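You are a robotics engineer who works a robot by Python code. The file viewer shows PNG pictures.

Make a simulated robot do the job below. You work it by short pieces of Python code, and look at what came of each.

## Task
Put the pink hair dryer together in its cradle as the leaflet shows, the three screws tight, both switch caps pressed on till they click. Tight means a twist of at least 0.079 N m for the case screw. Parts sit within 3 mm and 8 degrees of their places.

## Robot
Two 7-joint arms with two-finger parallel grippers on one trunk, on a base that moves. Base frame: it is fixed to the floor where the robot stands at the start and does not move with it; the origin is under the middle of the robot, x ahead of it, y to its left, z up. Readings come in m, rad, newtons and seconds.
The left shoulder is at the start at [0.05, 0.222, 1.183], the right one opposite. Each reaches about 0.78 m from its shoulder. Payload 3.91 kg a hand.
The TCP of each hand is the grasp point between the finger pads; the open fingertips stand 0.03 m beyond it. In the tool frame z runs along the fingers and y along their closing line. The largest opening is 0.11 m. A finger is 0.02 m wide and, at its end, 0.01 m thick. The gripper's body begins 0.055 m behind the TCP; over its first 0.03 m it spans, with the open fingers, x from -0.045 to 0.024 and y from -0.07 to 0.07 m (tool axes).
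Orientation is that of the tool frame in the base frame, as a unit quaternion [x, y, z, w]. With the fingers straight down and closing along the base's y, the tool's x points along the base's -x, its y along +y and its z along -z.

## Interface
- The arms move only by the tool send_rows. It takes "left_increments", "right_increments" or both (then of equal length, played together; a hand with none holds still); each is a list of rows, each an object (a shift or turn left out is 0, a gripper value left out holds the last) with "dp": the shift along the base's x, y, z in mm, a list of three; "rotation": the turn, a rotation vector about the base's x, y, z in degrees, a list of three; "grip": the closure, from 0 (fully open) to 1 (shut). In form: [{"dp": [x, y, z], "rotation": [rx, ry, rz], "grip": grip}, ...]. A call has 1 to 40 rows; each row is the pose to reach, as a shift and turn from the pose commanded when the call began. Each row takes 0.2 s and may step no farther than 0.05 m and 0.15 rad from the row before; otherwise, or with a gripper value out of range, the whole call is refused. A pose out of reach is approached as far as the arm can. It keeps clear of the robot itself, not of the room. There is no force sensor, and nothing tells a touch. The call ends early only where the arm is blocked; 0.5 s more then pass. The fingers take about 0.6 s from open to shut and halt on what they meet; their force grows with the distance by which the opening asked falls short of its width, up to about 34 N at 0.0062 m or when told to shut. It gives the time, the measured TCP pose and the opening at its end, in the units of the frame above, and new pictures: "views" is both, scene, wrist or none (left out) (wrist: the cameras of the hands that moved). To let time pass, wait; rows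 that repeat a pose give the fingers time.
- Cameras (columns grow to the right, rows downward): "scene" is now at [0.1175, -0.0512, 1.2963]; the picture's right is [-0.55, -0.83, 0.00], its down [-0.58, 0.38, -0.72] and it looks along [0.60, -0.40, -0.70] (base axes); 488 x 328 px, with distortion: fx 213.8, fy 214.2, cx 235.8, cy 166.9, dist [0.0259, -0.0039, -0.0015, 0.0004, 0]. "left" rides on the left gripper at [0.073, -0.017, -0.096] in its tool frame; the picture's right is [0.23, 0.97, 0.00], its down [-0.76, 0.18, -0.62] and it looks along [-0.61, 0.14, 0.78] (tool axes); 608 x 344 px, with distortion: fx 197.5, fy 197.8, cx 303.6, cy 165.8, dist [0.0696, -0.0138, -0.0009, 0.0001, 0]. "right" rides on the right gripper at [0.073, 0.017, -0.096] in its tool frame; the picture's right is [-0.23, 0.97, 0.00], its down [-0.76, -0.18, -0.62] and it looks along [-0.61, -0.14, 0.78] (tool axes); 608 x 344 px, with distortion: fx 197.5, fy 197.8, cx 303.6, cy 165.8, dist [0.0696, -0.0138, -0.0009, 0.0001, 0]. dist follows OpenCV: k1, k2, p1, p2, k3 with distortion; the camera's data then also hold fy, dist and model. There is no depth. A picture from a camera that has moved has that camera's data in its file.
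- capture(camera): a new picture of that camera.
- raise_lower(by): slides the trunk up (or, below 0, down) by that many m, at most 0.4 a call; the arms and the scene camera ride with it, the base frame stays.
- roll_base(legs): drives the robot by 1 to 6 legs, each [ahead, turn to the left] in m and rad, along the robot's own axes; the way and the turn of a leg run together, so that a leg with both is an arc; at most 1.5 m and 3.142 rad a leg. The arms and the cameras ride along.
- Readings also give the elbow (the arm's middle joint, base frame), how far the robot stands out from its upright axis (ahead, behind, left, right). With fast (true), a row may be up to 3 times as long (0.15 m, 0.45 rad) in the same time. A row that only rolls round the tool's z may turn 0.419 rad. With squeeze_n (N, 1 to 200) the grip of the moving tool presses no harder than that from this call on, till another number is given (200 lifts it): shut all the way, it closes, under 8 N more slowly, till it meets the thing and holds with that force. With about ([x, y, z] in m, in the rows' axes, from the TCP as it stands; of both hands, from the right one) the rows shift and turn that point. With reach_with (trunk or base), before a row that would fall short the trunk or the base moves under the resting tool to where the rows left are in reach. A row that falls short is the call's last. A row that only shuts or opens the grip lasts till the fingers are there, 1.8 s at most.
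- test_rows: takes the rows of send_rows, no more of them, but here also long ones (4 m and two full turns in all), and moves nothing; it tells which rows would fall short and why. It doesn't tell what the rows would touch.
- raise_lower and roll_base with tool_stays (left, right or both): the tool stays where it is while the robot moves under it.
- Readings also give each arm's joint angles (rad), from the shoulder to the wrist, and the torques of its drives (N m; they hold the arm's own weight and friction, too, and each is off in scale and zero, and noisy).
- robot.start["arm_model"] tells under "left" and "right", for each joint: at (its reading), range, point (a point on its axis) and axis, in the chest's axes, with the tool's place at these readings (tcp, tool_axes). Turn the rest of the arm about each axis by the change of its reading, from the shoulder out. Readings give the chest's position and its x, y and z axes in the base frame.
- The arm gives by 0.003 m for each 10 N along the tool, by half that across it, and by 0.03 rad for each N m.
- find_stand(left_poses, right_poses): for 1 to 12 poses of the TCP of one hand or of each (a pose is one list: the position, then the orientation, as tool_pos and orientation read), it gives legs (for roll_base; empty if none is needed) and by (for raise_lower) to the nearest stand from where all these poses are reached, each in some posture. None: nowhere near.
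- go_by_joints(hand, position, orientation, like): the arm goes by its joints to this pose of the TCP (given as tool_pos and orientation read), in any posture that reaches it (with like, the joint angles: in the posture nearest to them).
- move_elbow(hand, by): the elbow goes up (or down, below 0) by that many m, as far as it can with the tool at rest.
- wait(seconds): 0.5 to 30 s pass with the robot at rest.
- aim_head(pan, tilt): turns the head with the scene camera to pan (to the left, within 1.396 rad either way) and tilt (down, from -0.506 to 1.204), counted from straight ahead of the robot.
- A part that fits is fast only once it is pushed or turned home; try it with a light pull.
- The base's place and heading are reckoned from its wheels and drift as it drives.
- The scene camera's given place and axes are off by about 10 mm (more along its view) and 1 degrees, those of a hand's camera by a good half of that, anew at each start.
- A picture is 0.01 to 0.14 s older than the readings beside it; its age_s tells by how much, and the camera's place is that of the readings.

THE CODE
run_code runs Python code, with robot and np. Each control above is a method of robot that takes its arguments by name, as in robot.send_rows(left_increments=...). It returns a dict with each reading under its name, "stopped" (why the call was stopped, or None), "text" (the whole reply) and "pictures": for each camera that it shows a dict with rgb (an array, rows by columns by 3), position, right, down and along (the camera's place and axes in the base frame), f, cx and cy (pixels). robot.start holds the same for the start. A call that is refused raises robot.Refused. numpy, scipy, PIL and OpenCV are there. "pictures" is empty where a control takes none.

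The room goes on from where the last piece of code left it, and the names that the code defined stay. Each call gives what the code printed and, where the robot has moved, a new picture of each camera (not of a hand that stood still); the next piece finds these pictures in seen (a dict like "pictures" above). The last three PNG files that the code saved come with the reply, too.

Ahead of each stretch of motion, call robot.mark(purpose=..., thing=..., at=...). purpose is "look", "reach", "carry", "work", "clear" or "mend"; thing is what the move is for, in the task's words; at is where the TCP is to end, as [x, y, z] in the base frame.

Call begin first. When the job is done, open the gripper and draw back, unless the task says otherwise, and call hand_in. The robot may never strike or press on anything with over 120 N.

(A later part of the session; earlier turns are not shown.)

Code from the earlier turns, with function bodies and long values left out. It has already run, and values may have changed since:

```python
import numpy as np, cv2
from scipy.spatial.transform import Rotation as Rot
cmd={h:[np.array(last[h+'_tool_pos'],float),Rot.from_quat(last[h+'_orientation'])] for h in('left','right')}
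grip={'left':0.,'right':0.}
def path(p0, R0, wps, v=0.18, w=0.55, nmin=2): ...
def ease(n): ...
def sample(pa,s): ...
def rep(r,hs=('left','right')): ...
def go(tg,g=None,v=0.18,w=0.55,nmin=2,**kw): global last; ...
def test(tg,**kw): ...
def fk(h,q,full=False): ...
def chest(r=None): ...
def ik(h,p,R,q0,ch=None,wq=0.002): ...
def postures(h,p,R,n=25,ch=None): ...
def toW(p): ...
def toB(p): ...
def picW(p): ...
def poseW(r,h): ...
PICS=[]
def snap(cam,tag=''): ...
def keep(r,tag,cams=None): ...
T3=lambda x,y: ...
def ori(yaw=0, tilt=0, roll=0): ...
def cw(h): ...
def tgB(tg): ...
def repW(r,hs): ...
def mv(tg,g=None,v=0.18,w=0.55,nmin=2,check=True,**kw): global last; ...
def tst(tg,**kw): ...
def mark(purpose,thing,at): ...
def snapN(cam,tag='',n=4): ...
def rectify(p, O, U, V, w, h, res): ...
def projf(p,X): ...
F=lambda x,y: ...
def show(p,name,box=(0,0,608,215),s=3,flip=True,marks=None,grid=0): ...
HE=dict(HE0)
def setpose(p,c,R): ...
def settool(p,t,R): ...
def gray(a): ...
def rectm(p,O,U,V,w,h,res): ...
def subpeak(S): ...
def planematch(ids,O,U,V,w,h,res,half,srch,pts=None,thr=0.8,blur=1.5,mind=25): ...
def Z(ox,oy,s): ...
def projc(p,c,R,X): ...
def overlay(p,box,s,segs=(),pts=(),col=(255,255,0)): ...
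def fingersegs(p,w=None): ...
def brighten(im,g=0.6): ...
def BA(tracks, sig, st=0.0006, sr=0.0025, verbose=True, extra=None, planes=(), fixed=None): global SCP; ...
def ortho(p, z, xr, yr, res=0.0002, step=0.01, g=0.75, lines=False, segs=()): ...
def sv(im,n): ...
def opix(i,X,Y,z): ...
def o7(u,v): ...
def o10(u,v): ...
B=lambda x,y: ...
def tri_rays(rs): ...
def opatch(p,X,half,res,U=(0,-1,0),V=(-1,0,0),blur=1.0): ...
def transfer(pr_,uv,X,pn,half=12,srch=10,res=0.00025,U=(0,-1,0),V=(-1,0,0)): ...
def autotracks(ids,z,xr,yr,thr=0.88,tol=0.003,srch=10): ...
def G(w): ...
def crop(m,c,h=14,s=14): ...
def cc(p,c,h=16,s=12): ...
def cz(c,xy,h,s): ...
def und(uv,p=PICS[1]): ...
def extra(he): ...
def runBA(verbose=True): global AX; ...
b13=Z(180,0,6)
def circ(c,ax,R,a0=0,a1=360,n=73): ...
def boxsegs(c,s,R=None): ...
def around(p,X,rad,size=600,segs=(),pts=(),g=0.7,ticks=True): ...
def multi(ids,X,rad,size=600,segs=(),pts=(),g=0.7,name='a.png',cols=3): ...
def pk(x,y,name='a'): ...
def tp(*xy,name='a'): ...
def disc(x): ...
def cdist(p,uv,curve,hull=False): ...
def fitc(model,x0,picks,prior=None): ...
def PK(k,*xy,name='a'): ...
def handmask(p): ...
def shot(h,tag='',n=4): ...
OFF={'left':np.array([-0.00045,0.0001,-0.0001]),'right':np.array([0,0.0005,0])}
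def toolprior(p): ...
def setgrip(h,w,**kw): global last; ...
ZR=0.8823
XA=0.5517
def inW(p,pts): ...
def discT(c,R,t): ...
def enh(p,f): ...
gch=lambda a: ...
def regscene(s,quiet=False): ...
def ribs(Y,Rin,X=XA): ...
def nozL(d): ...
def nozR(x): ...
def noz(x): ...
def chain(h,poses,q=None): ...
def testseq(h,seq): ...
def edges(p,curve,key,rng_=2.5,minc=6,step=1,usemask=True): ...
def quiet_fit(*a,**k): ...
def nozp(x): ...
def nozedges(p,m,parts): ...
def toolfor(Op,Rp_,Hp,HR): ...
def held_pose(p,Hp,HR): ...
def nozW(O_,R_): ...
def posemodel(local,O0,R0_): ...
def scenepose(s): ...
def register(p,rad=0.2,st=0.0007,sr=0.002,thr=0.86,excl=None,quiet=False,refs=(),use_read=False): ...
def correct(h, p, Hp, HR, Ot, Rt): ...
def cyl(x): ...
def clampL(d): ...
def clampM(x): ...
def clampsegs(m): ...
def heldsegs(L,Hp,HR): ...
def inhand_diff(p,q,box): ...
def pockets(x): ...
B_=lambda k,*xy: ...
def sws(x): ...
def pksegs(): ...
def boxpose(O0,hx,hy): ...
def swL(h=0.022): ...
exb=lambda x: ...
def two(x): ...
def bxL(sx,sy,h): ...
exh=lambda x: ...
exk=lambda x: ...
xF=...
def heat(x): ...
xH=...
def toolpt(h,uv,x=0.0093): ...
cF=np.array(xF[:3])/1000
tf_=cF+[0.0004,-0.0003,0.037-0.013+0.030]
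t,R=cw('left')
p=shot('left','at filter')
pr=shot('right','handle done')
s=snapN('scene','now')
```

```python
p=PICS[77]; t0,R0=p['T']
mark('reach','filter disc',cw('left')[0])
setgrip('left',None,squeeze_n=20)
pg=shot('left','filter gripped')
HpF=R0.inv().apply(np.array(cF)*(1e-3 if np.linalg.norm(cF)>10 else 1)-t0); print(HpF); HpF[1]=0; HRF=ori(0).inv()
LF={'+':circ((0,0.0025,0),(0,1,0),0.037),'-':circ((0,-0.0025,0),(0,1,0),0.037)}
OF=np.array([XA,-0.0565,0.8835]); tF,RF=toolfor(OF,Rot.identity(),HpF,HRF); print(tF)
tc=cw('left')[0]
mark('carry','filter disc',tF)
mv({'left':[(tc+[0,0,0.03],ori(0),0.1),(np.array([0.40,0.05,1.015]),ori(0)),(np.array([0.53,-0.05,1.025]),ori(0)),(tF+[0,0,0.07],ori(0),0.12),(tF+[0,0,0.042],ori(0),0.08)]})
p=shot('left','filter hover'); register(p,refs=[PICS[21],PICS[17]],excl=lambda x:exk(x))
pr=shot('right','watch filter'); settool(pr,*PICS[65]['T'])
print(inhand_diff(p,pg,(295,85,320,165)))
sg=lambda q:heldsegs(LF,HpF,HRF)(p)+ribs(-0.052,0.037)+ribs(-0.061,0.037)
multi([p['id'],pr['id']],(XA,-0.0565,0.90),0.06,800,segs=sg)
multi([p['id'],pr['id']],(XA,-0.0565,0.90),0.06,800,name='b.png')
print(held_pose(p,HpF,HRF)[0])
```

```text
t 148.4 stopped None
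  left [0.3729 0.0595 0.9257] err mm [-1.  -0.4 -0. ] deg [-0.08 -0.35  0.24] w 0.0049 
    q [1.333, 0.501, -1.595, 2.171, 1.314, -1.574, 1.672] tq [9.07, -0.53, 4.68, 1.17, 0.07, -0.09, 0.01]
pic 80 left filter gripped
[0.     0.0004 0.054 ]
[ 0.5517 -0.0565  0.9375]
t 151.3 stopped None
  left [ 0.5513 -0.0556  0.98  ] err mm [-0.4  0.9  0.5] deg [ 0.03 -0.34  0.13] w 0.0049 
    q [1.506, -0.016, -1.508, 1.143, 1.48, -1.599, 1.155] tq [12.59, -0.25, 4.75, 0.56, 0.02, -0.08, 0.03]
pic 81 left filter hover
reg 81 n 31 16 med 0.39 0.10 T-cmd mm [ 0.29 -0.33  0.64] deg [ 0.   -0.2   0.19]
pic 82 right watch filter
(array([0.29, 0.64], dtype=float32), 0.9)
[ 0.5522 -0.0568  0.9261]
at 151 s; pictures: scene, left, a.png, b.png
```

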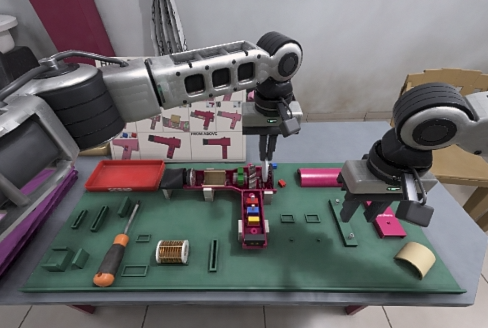

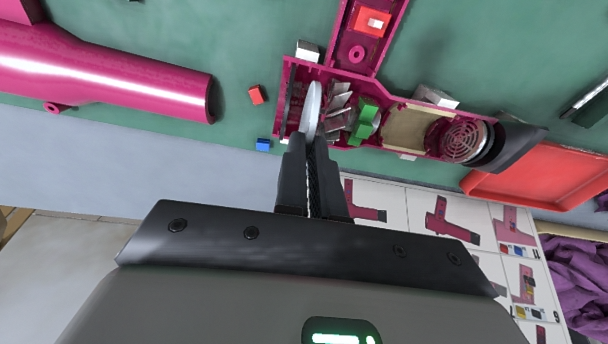

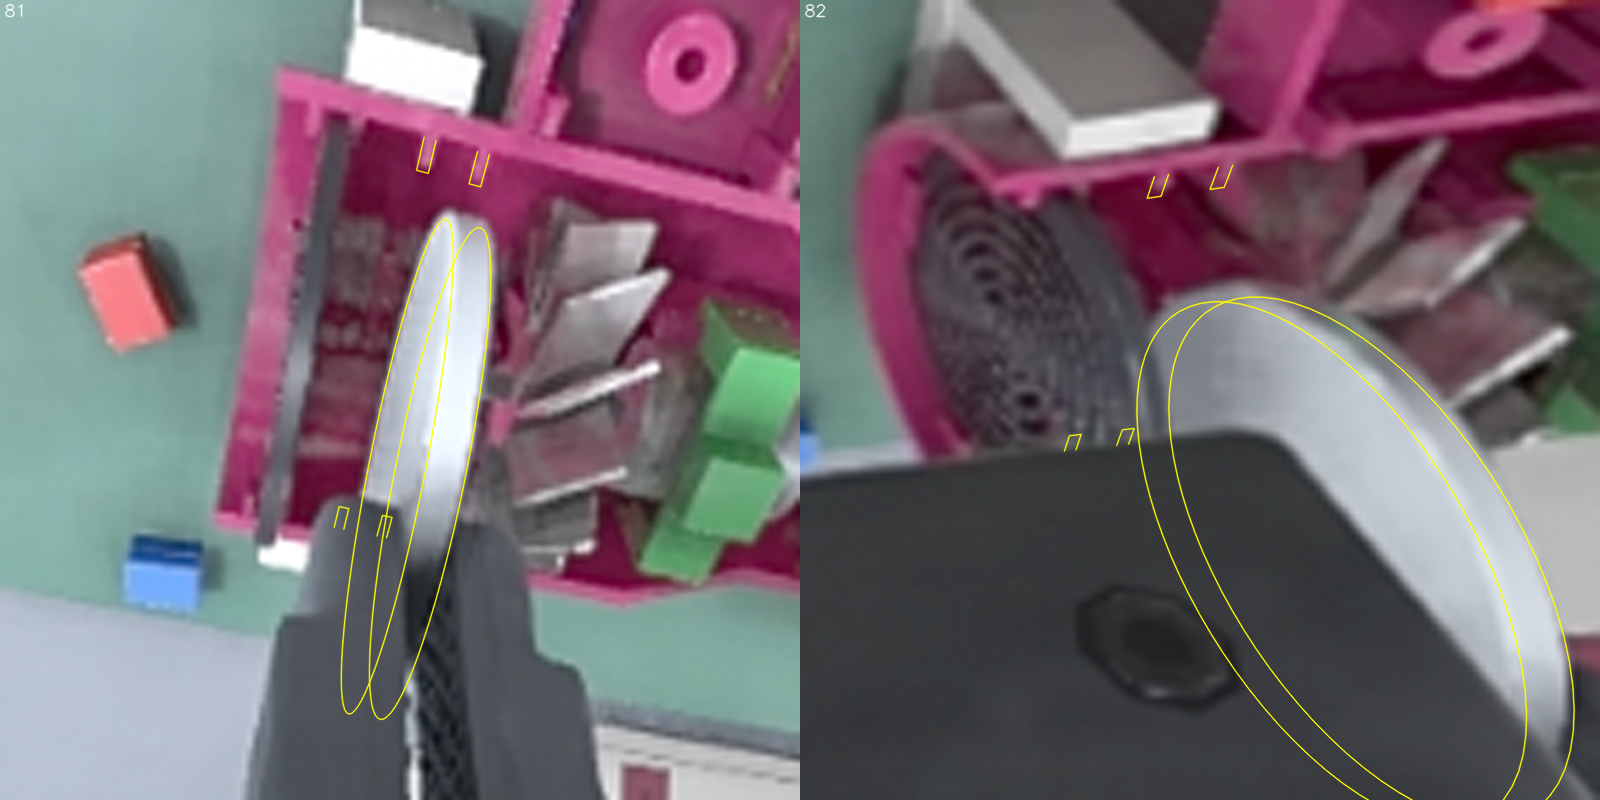

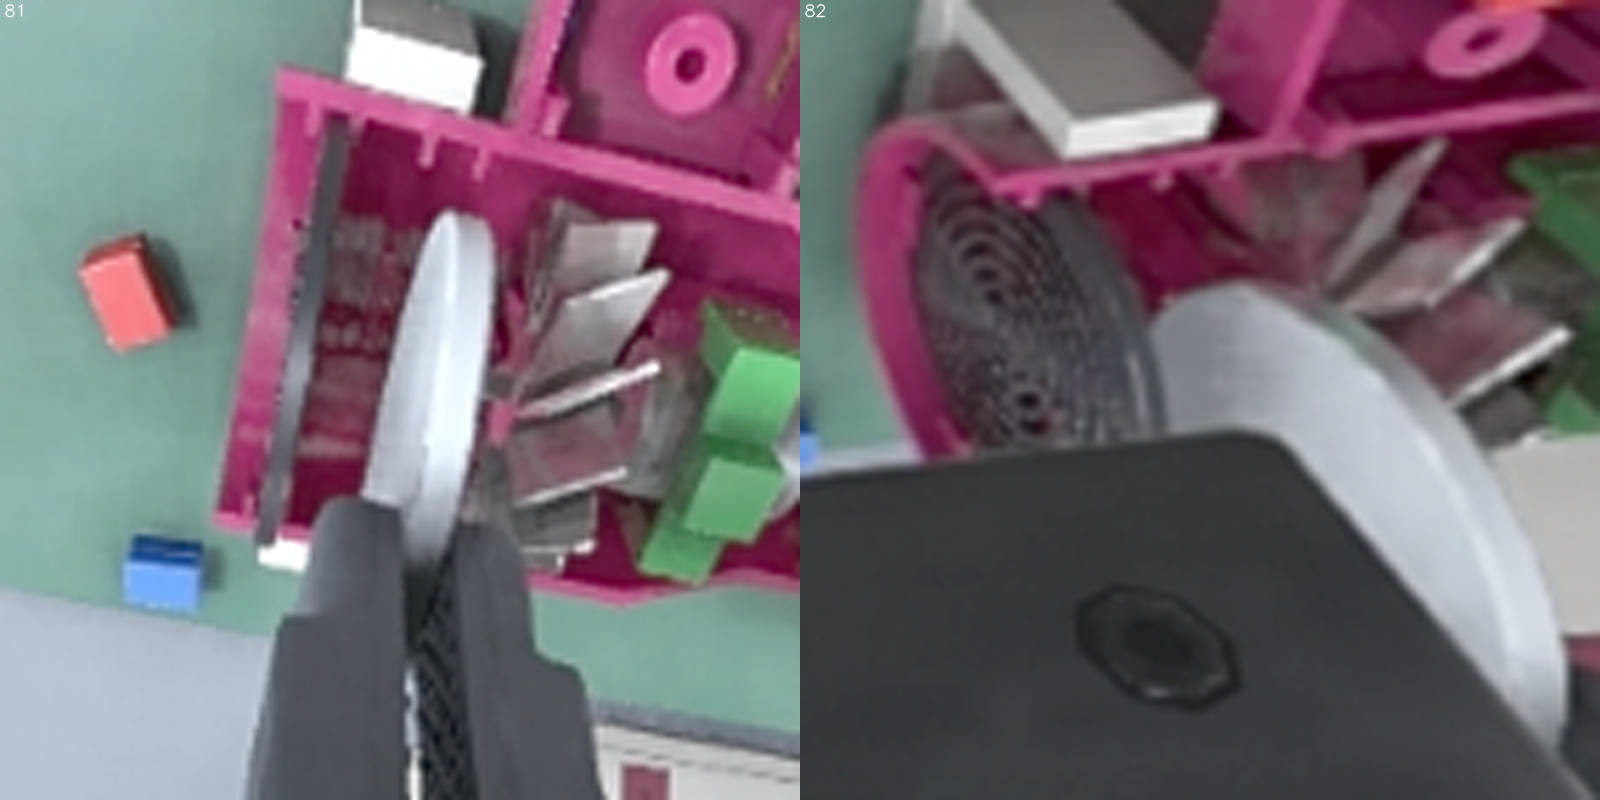

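```python
tF2,RF2=correct('left',p,HpF,HRF,OF+[0.0003,0,0],Rot.identity()); print(tF2,np.degrees((RF2*ori(0).inv()).as_rotvec()))
mv({'left':[(tF2+[0,0,0.02],RF2,0.06),(tF2+[0,0,0.008],RF2,0.03)]})
p=shot('left','filter entering'); register(p,st=0.001,refs=[PICS[81]],excl=lambda x:exk(x))
pr=shot('right','watch filter'); settool(pr,*PICS[65]['T'])
print(inhand_diff(p,PICS[81],(300,100,320,150)))
multi([p['id'],pr['id']],(XA,-0.0565,0.89),0.06,800,segs=sg)
multi([p['id'],pr['id']],(XA,-0.0565,0.89),0.06,800,name='b.png')
print(held_pose(p,HpF,HRF)[0])
```

```text
[ 0.5517 -0.0562  0.9368] [-0.0028  0.2048 -0.1886]
t 152.8 stopped None
  left [ 0.5516 -0.0554  0.9453] err mm [-0.1  0.8  0.5] deg [-0.08 -0.56  0.32] w 0.0049 
    q [1.443, -0.016, -1.536, 1.134, 1.435, -1.546, 1.15] tq [12.35, -1.32, 4.55, 0.43, 0.02, -0.06, 0.0]
pic 83 left filter entering
reg 83 n 31 7 med 0.17 0.04 T-cmd mm [-0.21 -0.16  0.  ] deg [-0.   -0.4   0.42]
pic 84 right watch filter
(array([0.23, 2.11], dtype=float32), 0.9)
[ 0.5517 -0.0563  0.8909]
at 153 s; pictures: scene, left, a.png, b.png
```

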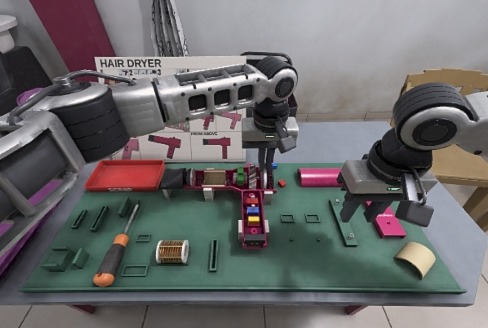

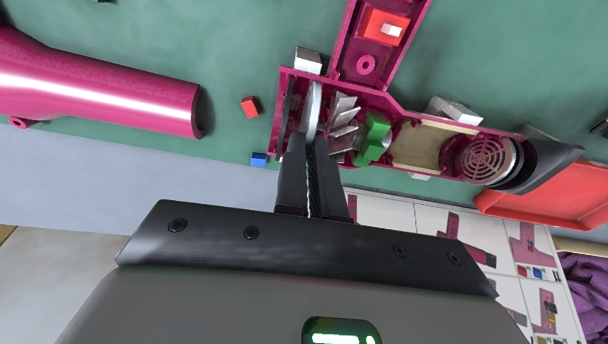

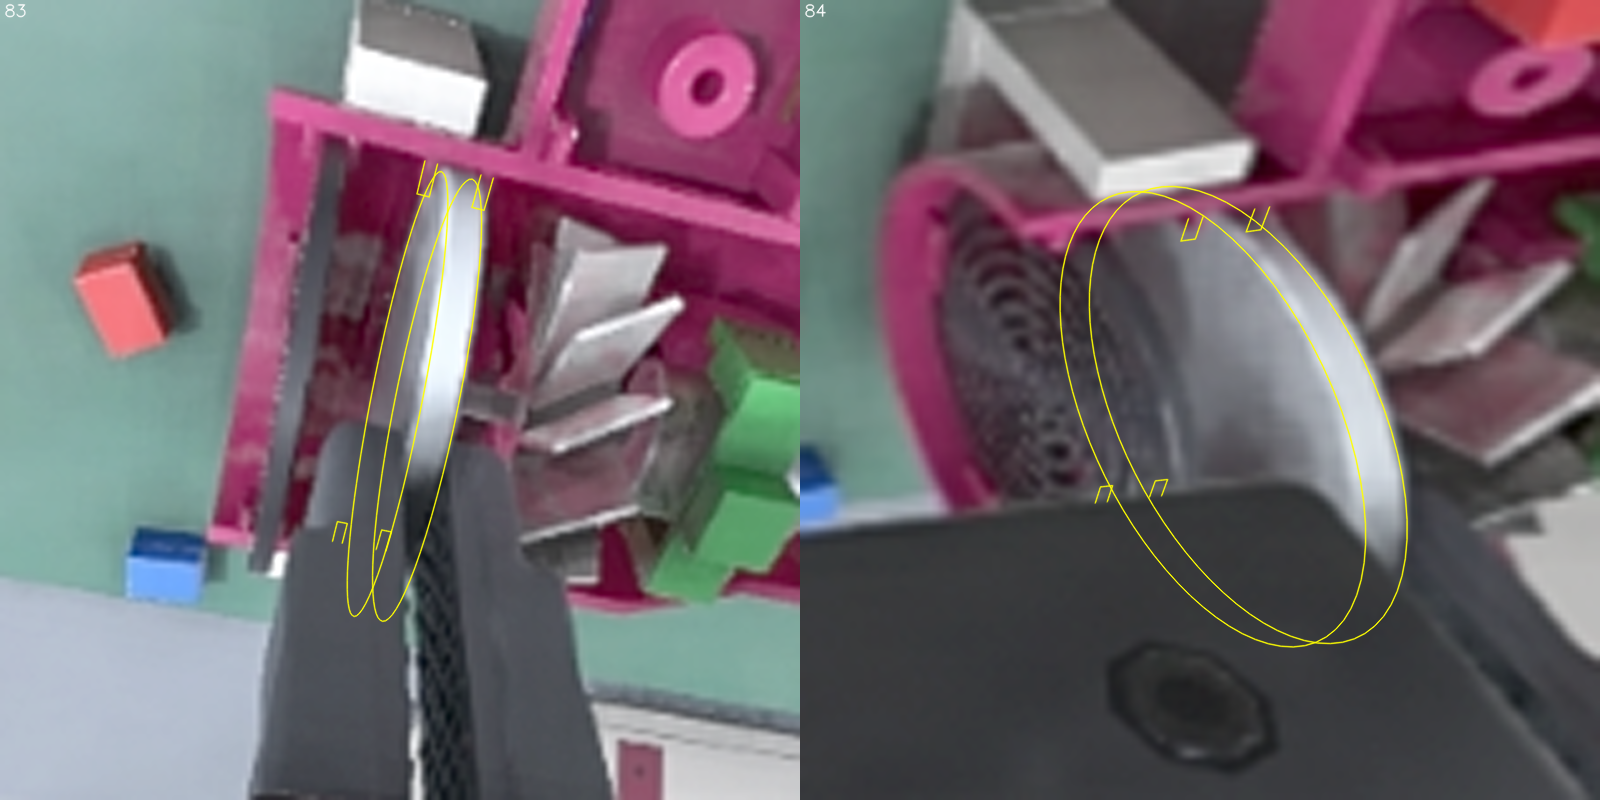

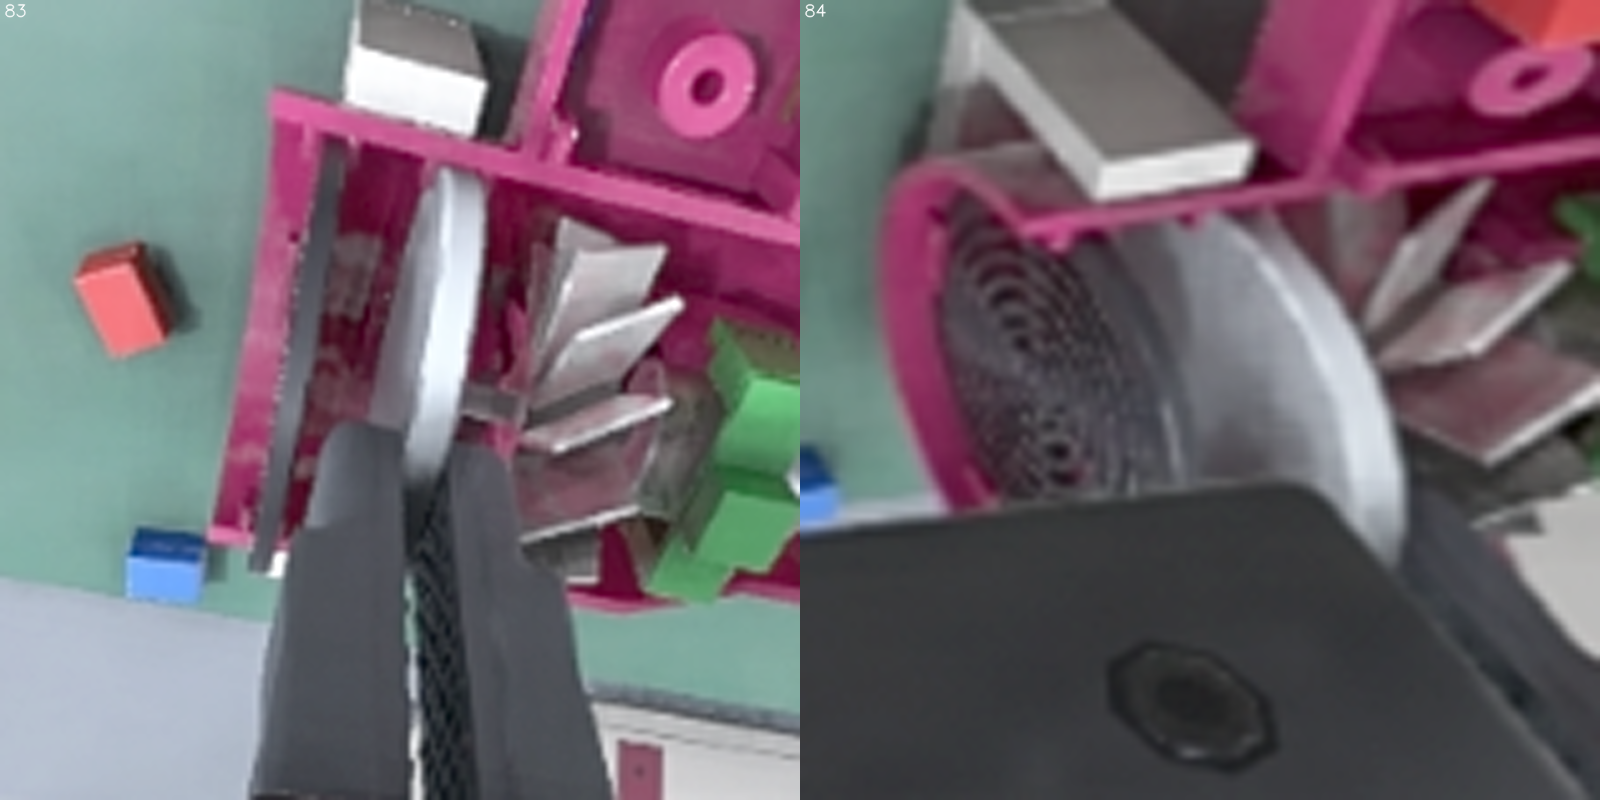

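```python
mv({'left':[(tF2+[0,0,-0.0002],RF2,0.02)]})
p=shot('left','filter down'); register(p,st=0.001,refs=[PICS[83]],excl=lambda x:exk(x))
pr=shot('right','watch filter'); settool(pr,*PICS[65]['T'])
print(inhand_diff(p,PICS[83],(305,100,320,150)))
multi([p['id'],pr['id']],(XA,-0.0565,0.89),0.06,800,segs=sg)
multi([p['id'],pr['id']],(XA,-0.0565,0.89),0.06,800,name='b.png')
print(held_pose(p,HpF,HRF)[0])
```

```text
t 153.8 stopped None
  left [ 0.5513 -0.0558  0.9378] err mm [-0.5  0.3  1.2] deg [-0.08 -0.56  0.43] w 0.0049 
    q [1.431, -0.017, -1.541, 1.129, 1.424, -1.536, 1.147] tq [11.22, -1.55, 3.97, 0.13, 0.01, -0.02, -0.01]
pic 85 left filter down
reg 85 n 35 6 med 0.19 0.10 T-cmd mm [-0.21 -0.15  1.29] deg [-0.03 -0.47  0.4 ]
pic 86 right watch filter
(array([0.05, 0.43], dtype=float32), 0.99)
[ 0.5517 -0.0563  0.884 ]
at 154 s; pictures: scene, left, a.png, b.png
```

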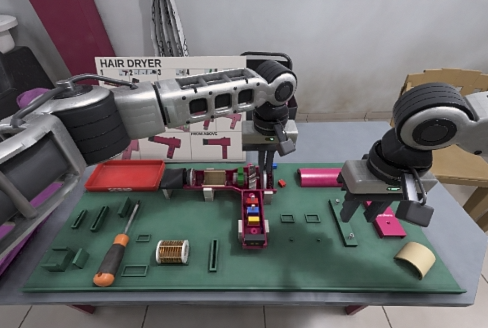

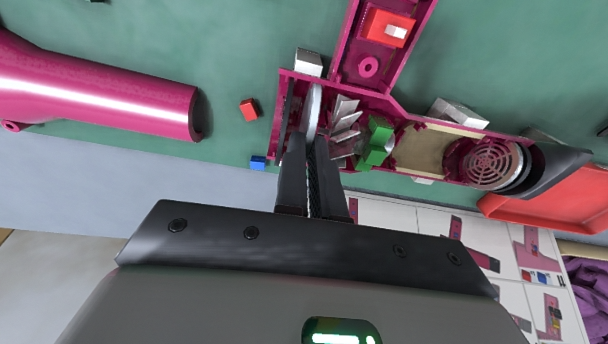

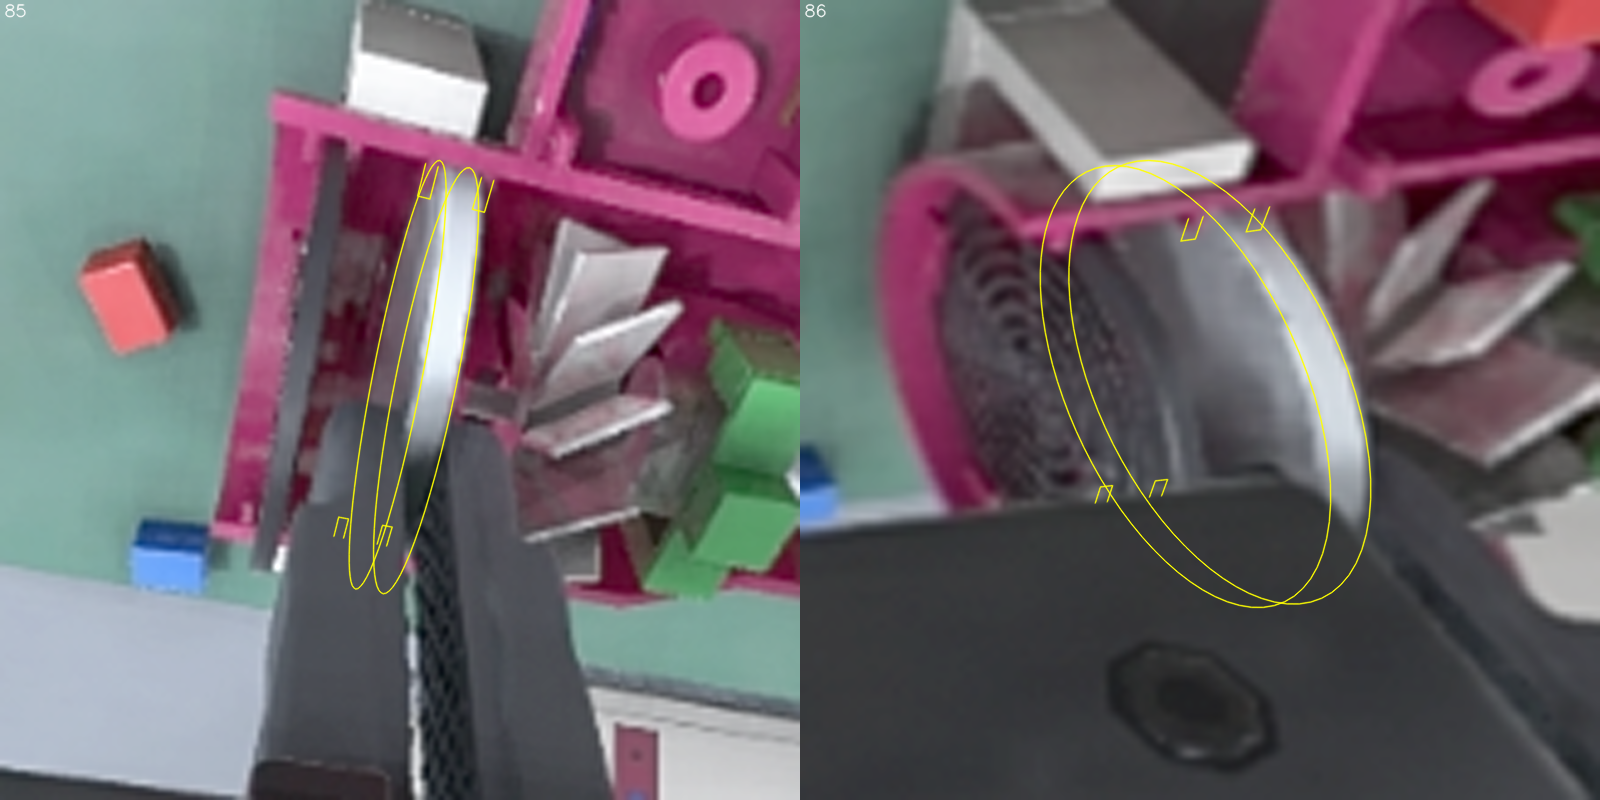

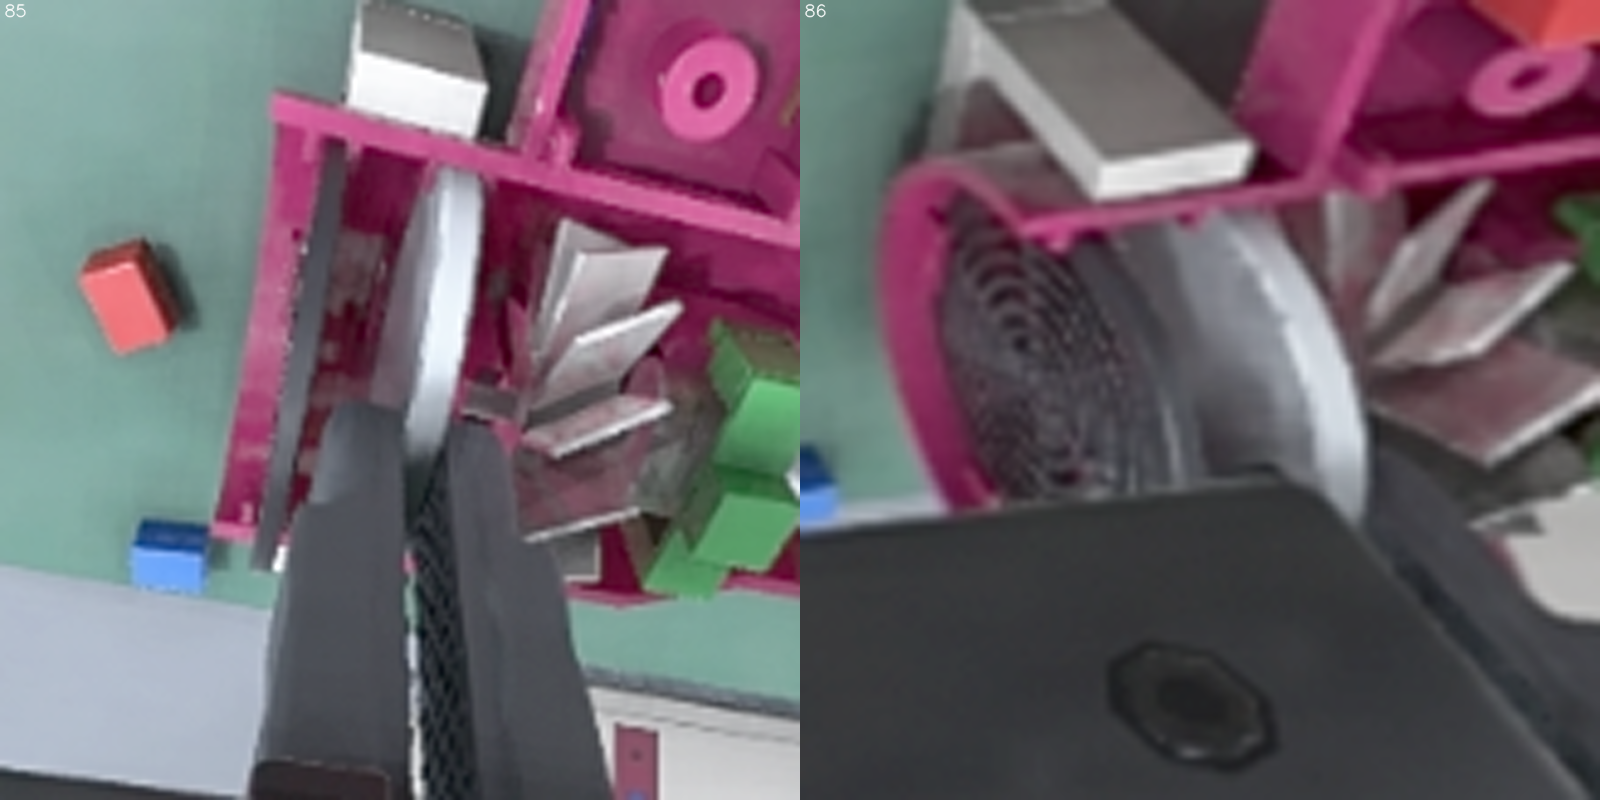

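```python
multi([23,25,41,44,47,85],(0.552,0.0695,0.875),0.055,600)
multi([45,64,71,77,26,37],(0.3735,0.1455,0.856),0.045,600,name='b.png')
print(xH)
```

```text
[373.4947 145.457  855.7586  21.8266  54.4955   3.5947]
at 154 s; pictures: a.png, b.png
```

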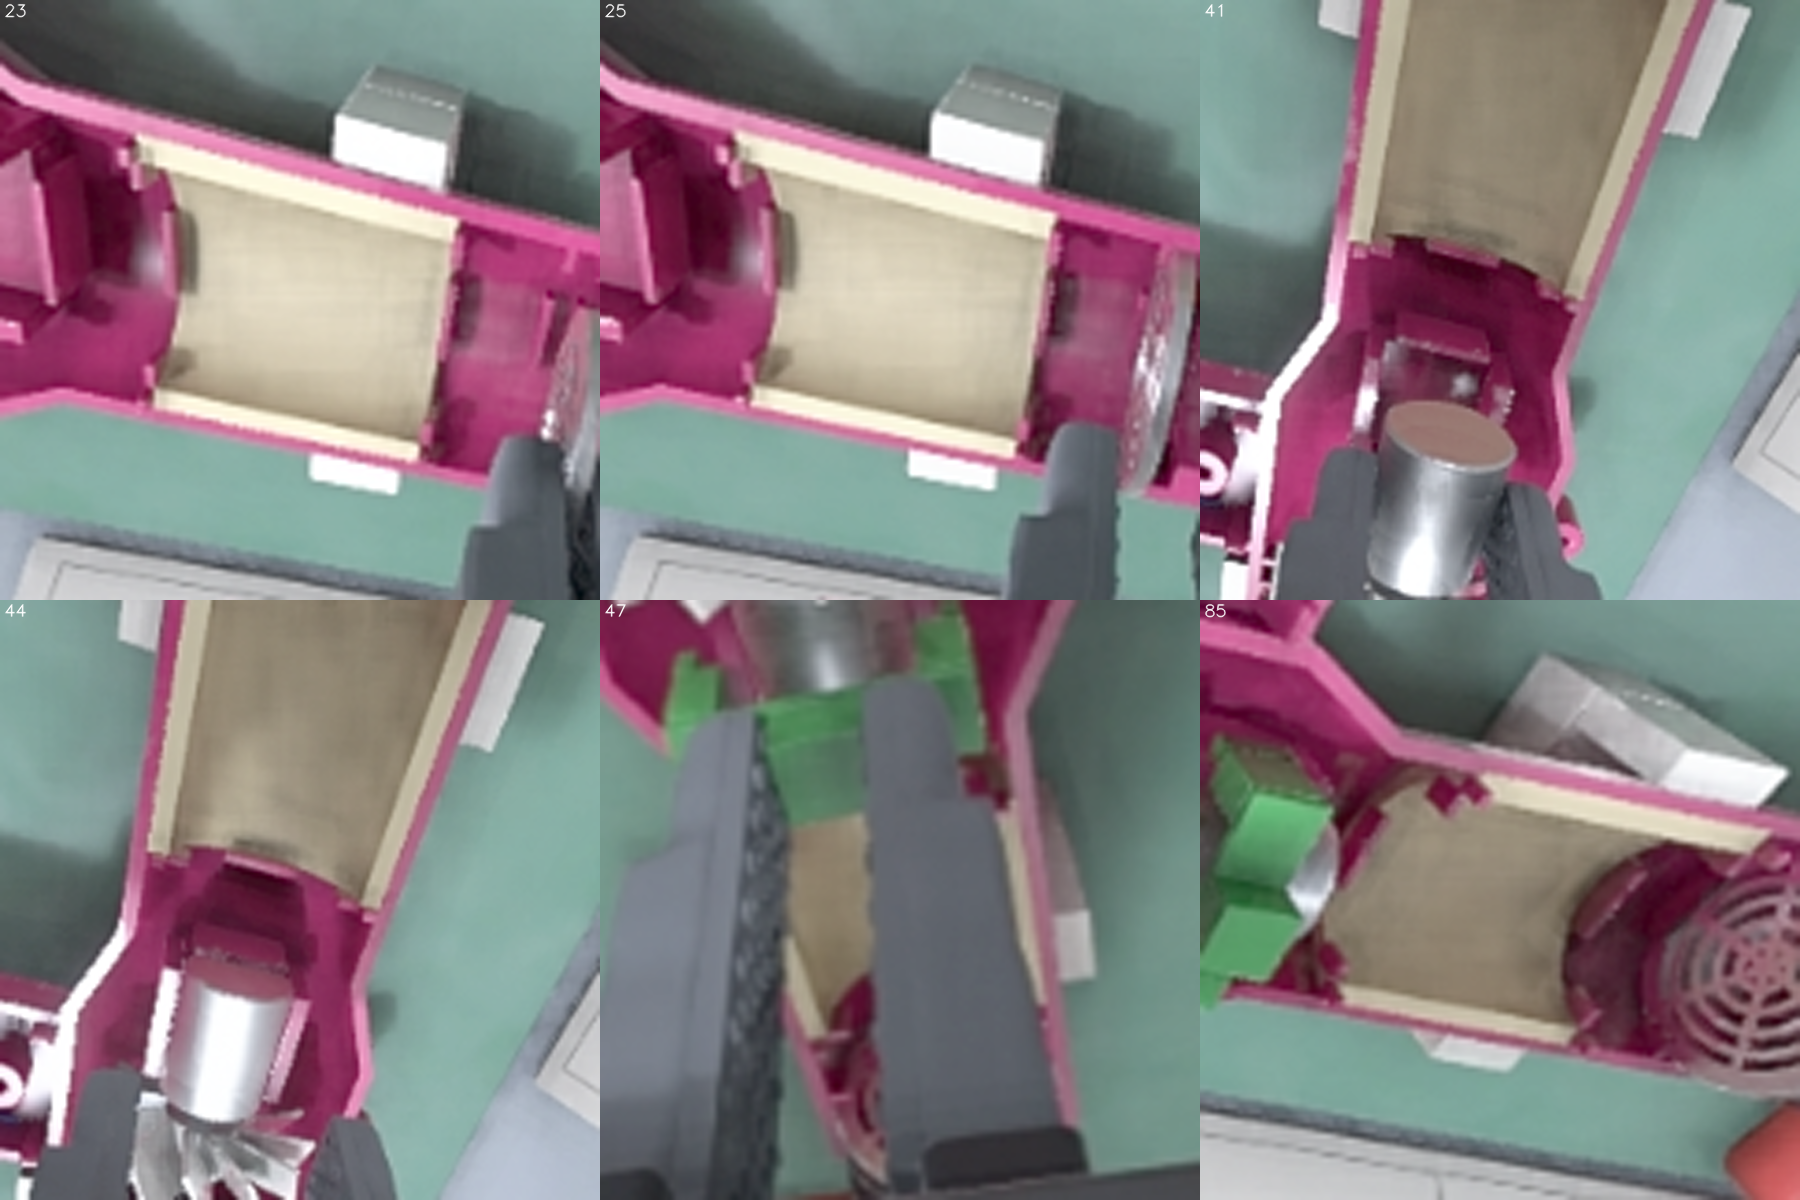

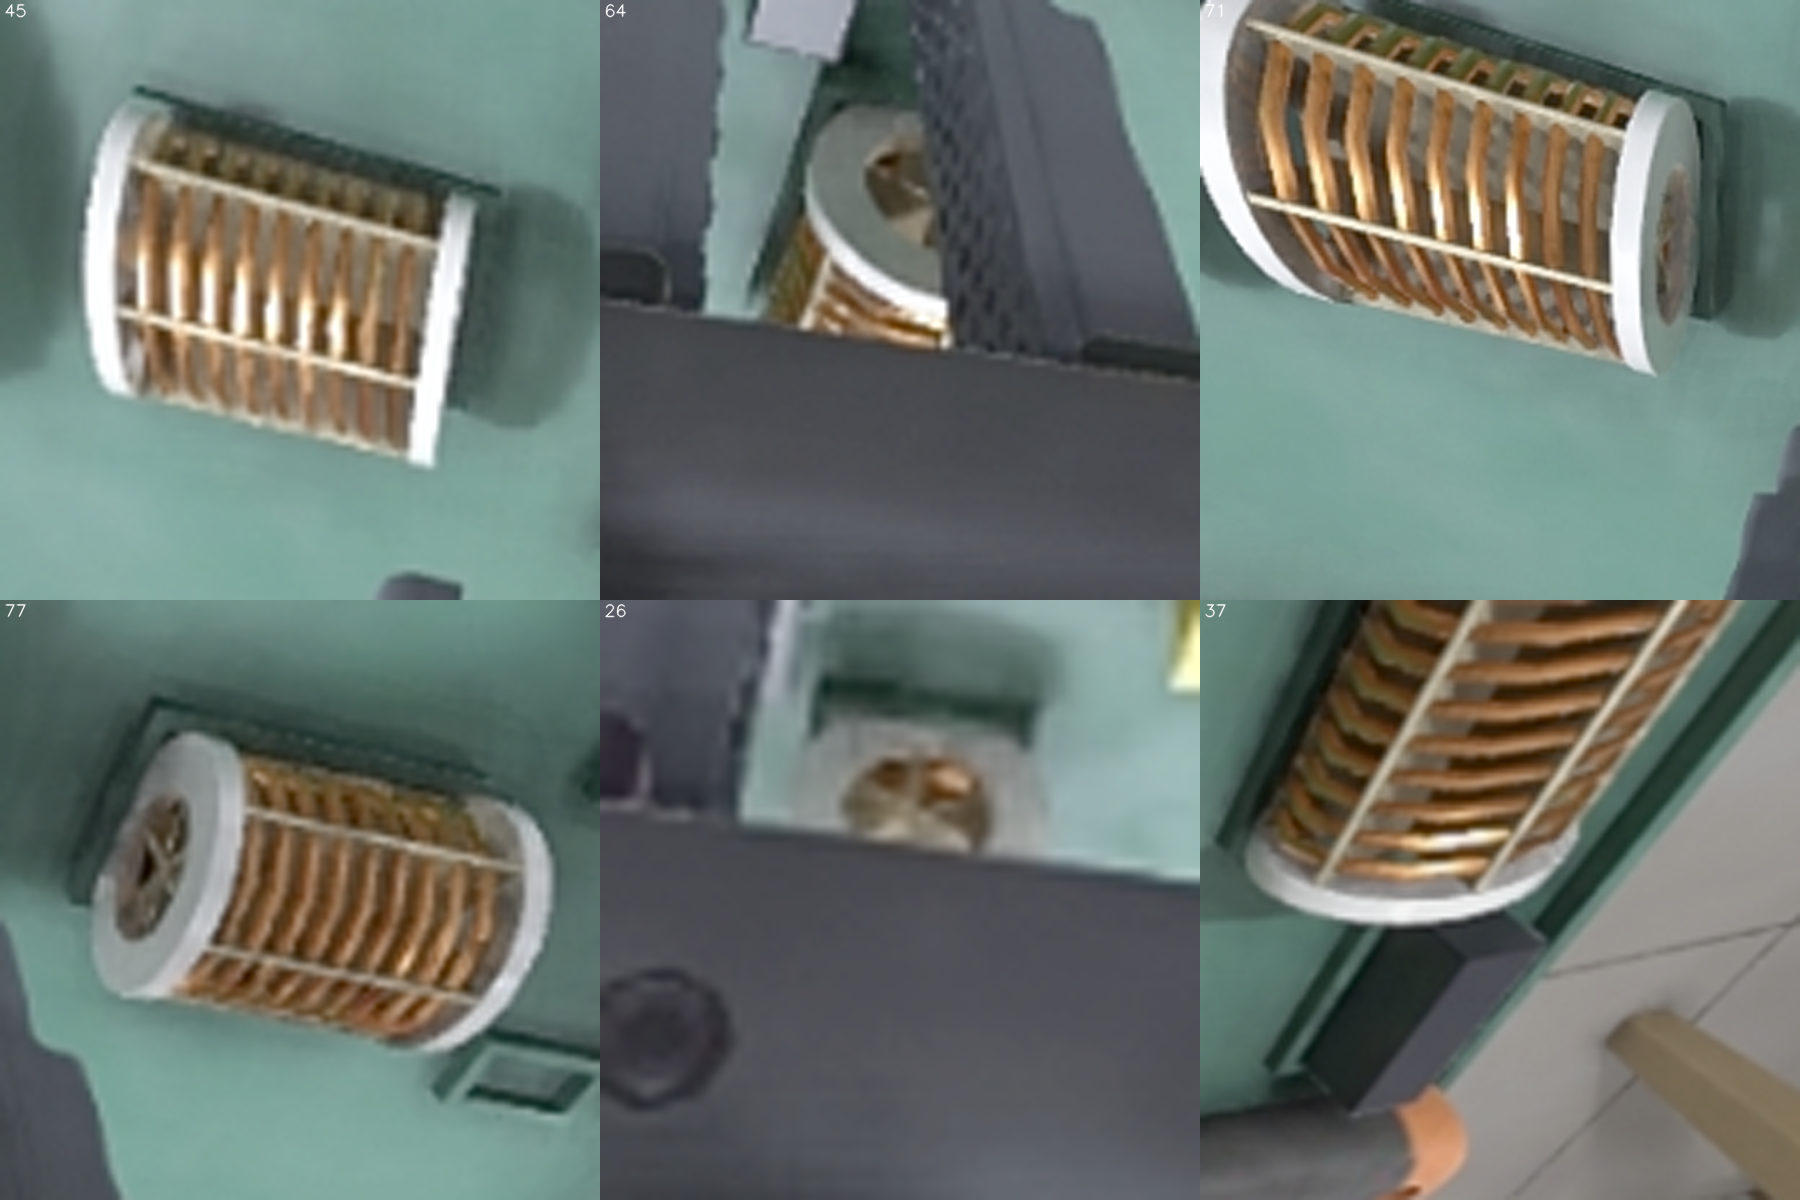

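```python
GS=[0,2/3]
def mkrows(tg,g=None,v=0.18,w=0.55,nmin=2):
    pas={h:path(*cmd[h],wp,v,w) for h,wp in tg.items()}
    T=max(p[2][-1] for p in pas.values()); n=nmin
    while ease(n)[1]*0.2<T and n<40: n+=1
    ss=ease(n)[0]; out={}
    for h,pa in pas.items():
        rows=[]
        for s in ss:
            p,R=sample(pa,min(s,1)); row={'dp':((p-cmd[h][0])*1000).tolist(),'rotation':np.degrees((R*cmd[h][1].inv()).as_rotvec()).tolist()}
            if g and h in g: row['grip']=float(grip[h]+(g[h]-grip[h])*np.clip((s-GS[0])/(GS[1]-GS[0]),0,1))
            rows.append(row)
        out[h+'_increments']=rows
    return out
def mvg(tg,gs,**kw):
    GS[:]=gs
    try: return mv(tg,**kw)
    finally: GS[:]=[0,2/3]
cH=np.array(xH[:3])/1000; tH=cH+[0,0,0.026]-OFF['left']; print(tH,OFF)
mark('clear','filter disc',tF2+[0,0,0.04])
setgrip('left',0.011)
mark('reach','heater',tH)
mvg({'left':[(tF2+[0,0,0.04],RF2,0.09),(np.array([0.50,0.0,0.985]),ori(0)),(tH+[0,0,0.065],ori(0)),(tH,ori(0),0.08)]},(0.25,0.7),g={'left':G(0.072)})
p=shot('left','at heater')
pr=shot('right','watch filter'); settool(pr,*PICS[65]['T'])
multi([p['id']],cH,0.06,800,segs=lambda q:discT(cH,0.0218,0.0545)+fingersegs(q,0.072))
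multi([pr['id']],(XA,-0.0565,0.89),0.06,800,name='b.png',segs=discT((XA,-0.0565,0.8835),0.037,0.005))
```

```text
[0.3739 0.1454 0.8819] {'left': array([-0.0004,  0.0001, -0.0001]), 'right': array([0.    , 0.0005, 0.    ])}
t 154.4 stopped None
  left [ 0.5518 -0.0551  0.9376] err mm [0. 1. 1.] deg [-0.12 -0.1   0.32] w 0.0114 
    q [1.428, -0.021, -1.539, 1.117, 1.431, -1.539, 1.14] tq [12.54, -1.47, 4.63, 0.6, 0.04, -0.07, 0.06]
t 158.0 stopped None
  left [0.3719 0.1458 0.8819] err mm [-2.   0.4  0. ] deg [-0.1  -0.12  0.01] w 0.0723 
    q [1.232, 0.822, -1.653, 2.251, 1.18, -1.464, 1.457] tq [7.49, 0.3, 4.08, 1.67, 0.04, -0.06, -0.02]
pic 87 left at heater
pic 88 right watch filter
at 158 s; pictures: scene, left, a.png, b.png
```

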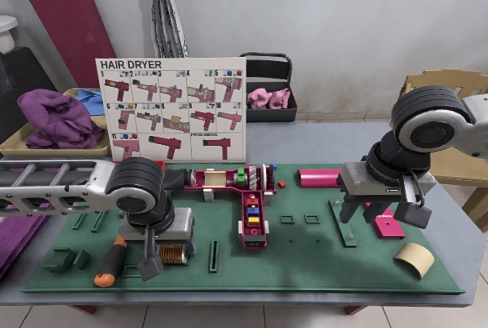

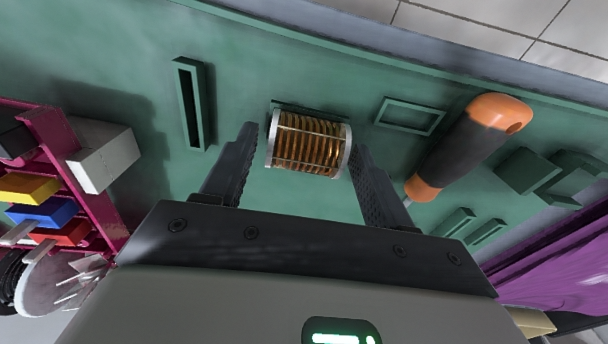

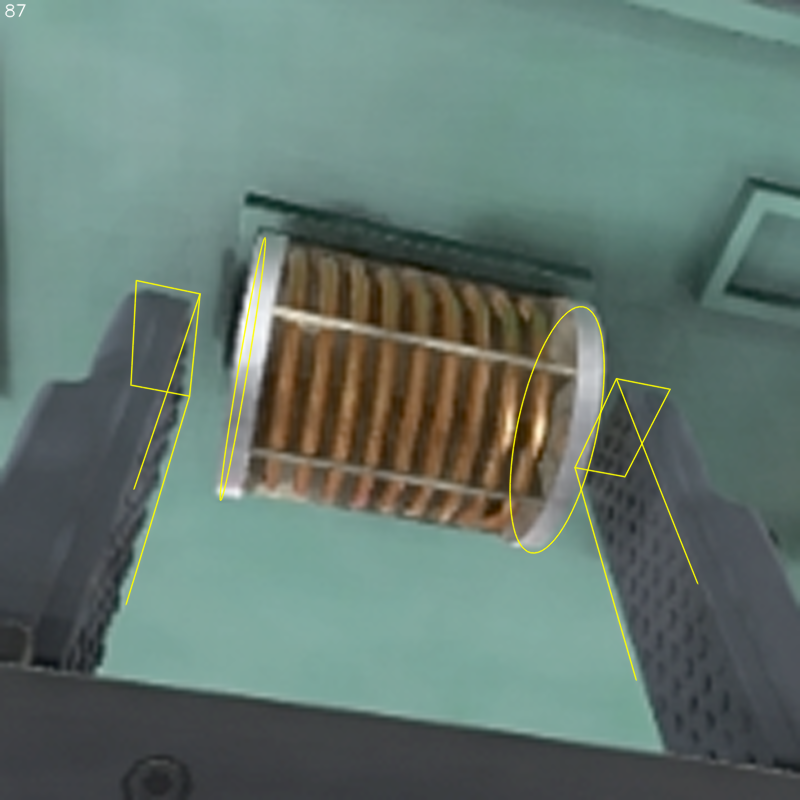

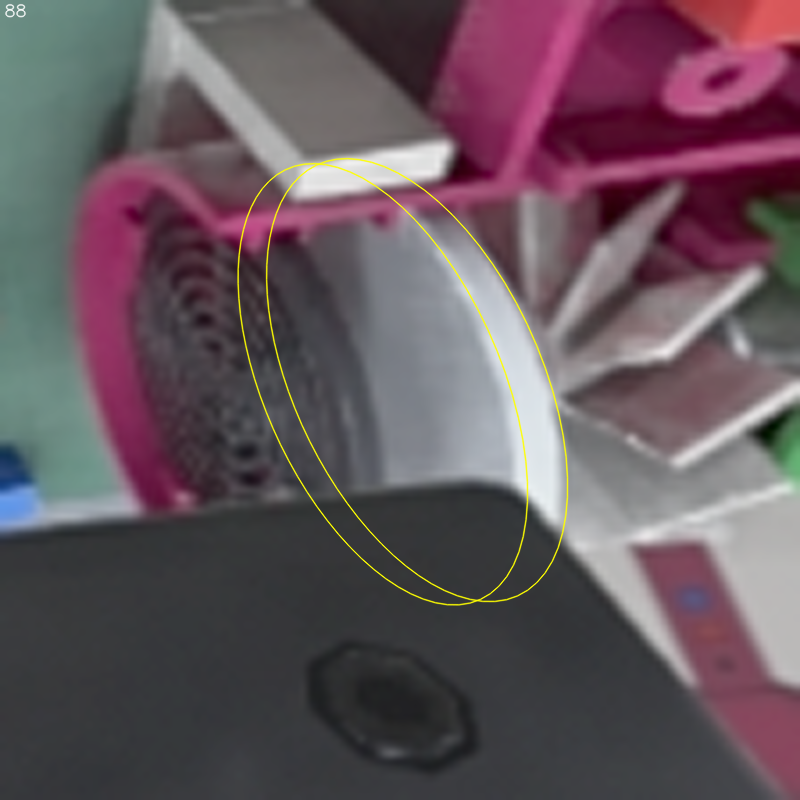

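```python
t0,R0=p['T']
setgrip('left',None,squeeze_n=20)
pg=shot('left','heater gripped')
HpH=R0.inv().apply(cH-t0); print(HpH); HpH[1]=0; HRH=ori(0).inv()
LH={'+':circ((0,0.02725,0),(0,1,0),0.0218),'-':circ((0,-0.02725,0),(0,1,0),0.0218)}
OH=np.array([0.5522,0.0695,0.8835]); tH1,RH1=toolfor(OH,Rot.identity(),HpH,HRH); print(tH1)
tc=cw('left')[0]
mark('carry','heater',tH1)
mv({'left':[(tc+[0,0,0.025],ori(0),0.1),(np.array([0.47,0.0725,0.955]),ori(0)),(tH1+[0,0,0.046],ori(0),0.14),(tH1+[0,0,0.028],ori(0),0.07)]})
exH=lambda x:exk(x)
p=shot('left','heater hover'); register(p,refs=[PICS[25],PICS[23]],excl=exH)
print(inhand_diff(p,pg,(275,115,345,165)))
bed=[[(0.530,0.0413,ZR),(0.5745,0.0413,ZR),(0.5745,0.0978,ZR),(0.530,0.0978,ZR),(0.530,0.0413,ZR)]]
multi([pg['id'],p['id']],held_pose(p,HpH,HRH)[0],0.06,800,segs=lambda q:heldsegs(LH,HpH,HRH)(q)+bed)
multi([p['id']],OH,0.06,900,name='b.png')
print(held_pose(p,HpH,HRH)[0])
```

```text
t 158.9 stopped None
  left [0.372  0.1457 0.8819] err mm [-2.   0.3  0. ] deg [-0.1  -0.12  0.01] w 0.0542 
    q [1.23, 0.822, -1.651, 2.251, 1.18, -1.464, 1.457] tq [7.89, 0.42, 4.08, 1.84, 0.08, -0.18, 0.04]
pic 89 left heater gripped
[-0.0004 -0.0001  0.026 ]
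[0.5518 0.0695 0.9095]
t 161.4 stopped None
  left [0.5508 0.0707 0.9379] err mm [-1.   1.2  0.4] deg [ 0.03 -0.34  0.01] w 0.0541 
    q [1.414, 0.38, -1.525, 1.468, 1.421, -1.541, 1.086] tq [12.29, -0.83, 5.43, 0.52, 0.05, -0.01, 0.03]
pic 90 left heater hover
reg 90 n 12 3 med 0.36 0.11 T-cmd mm [0.61 0.49 0.25] deg [ 0.05 -0.23 -0.07]
(array([-0.08, -0.02], dtype=float32), 0.9)
[0.5529 0.07   0.9118]
at 161 s; pictures: scene, left, a.png, b.png
```

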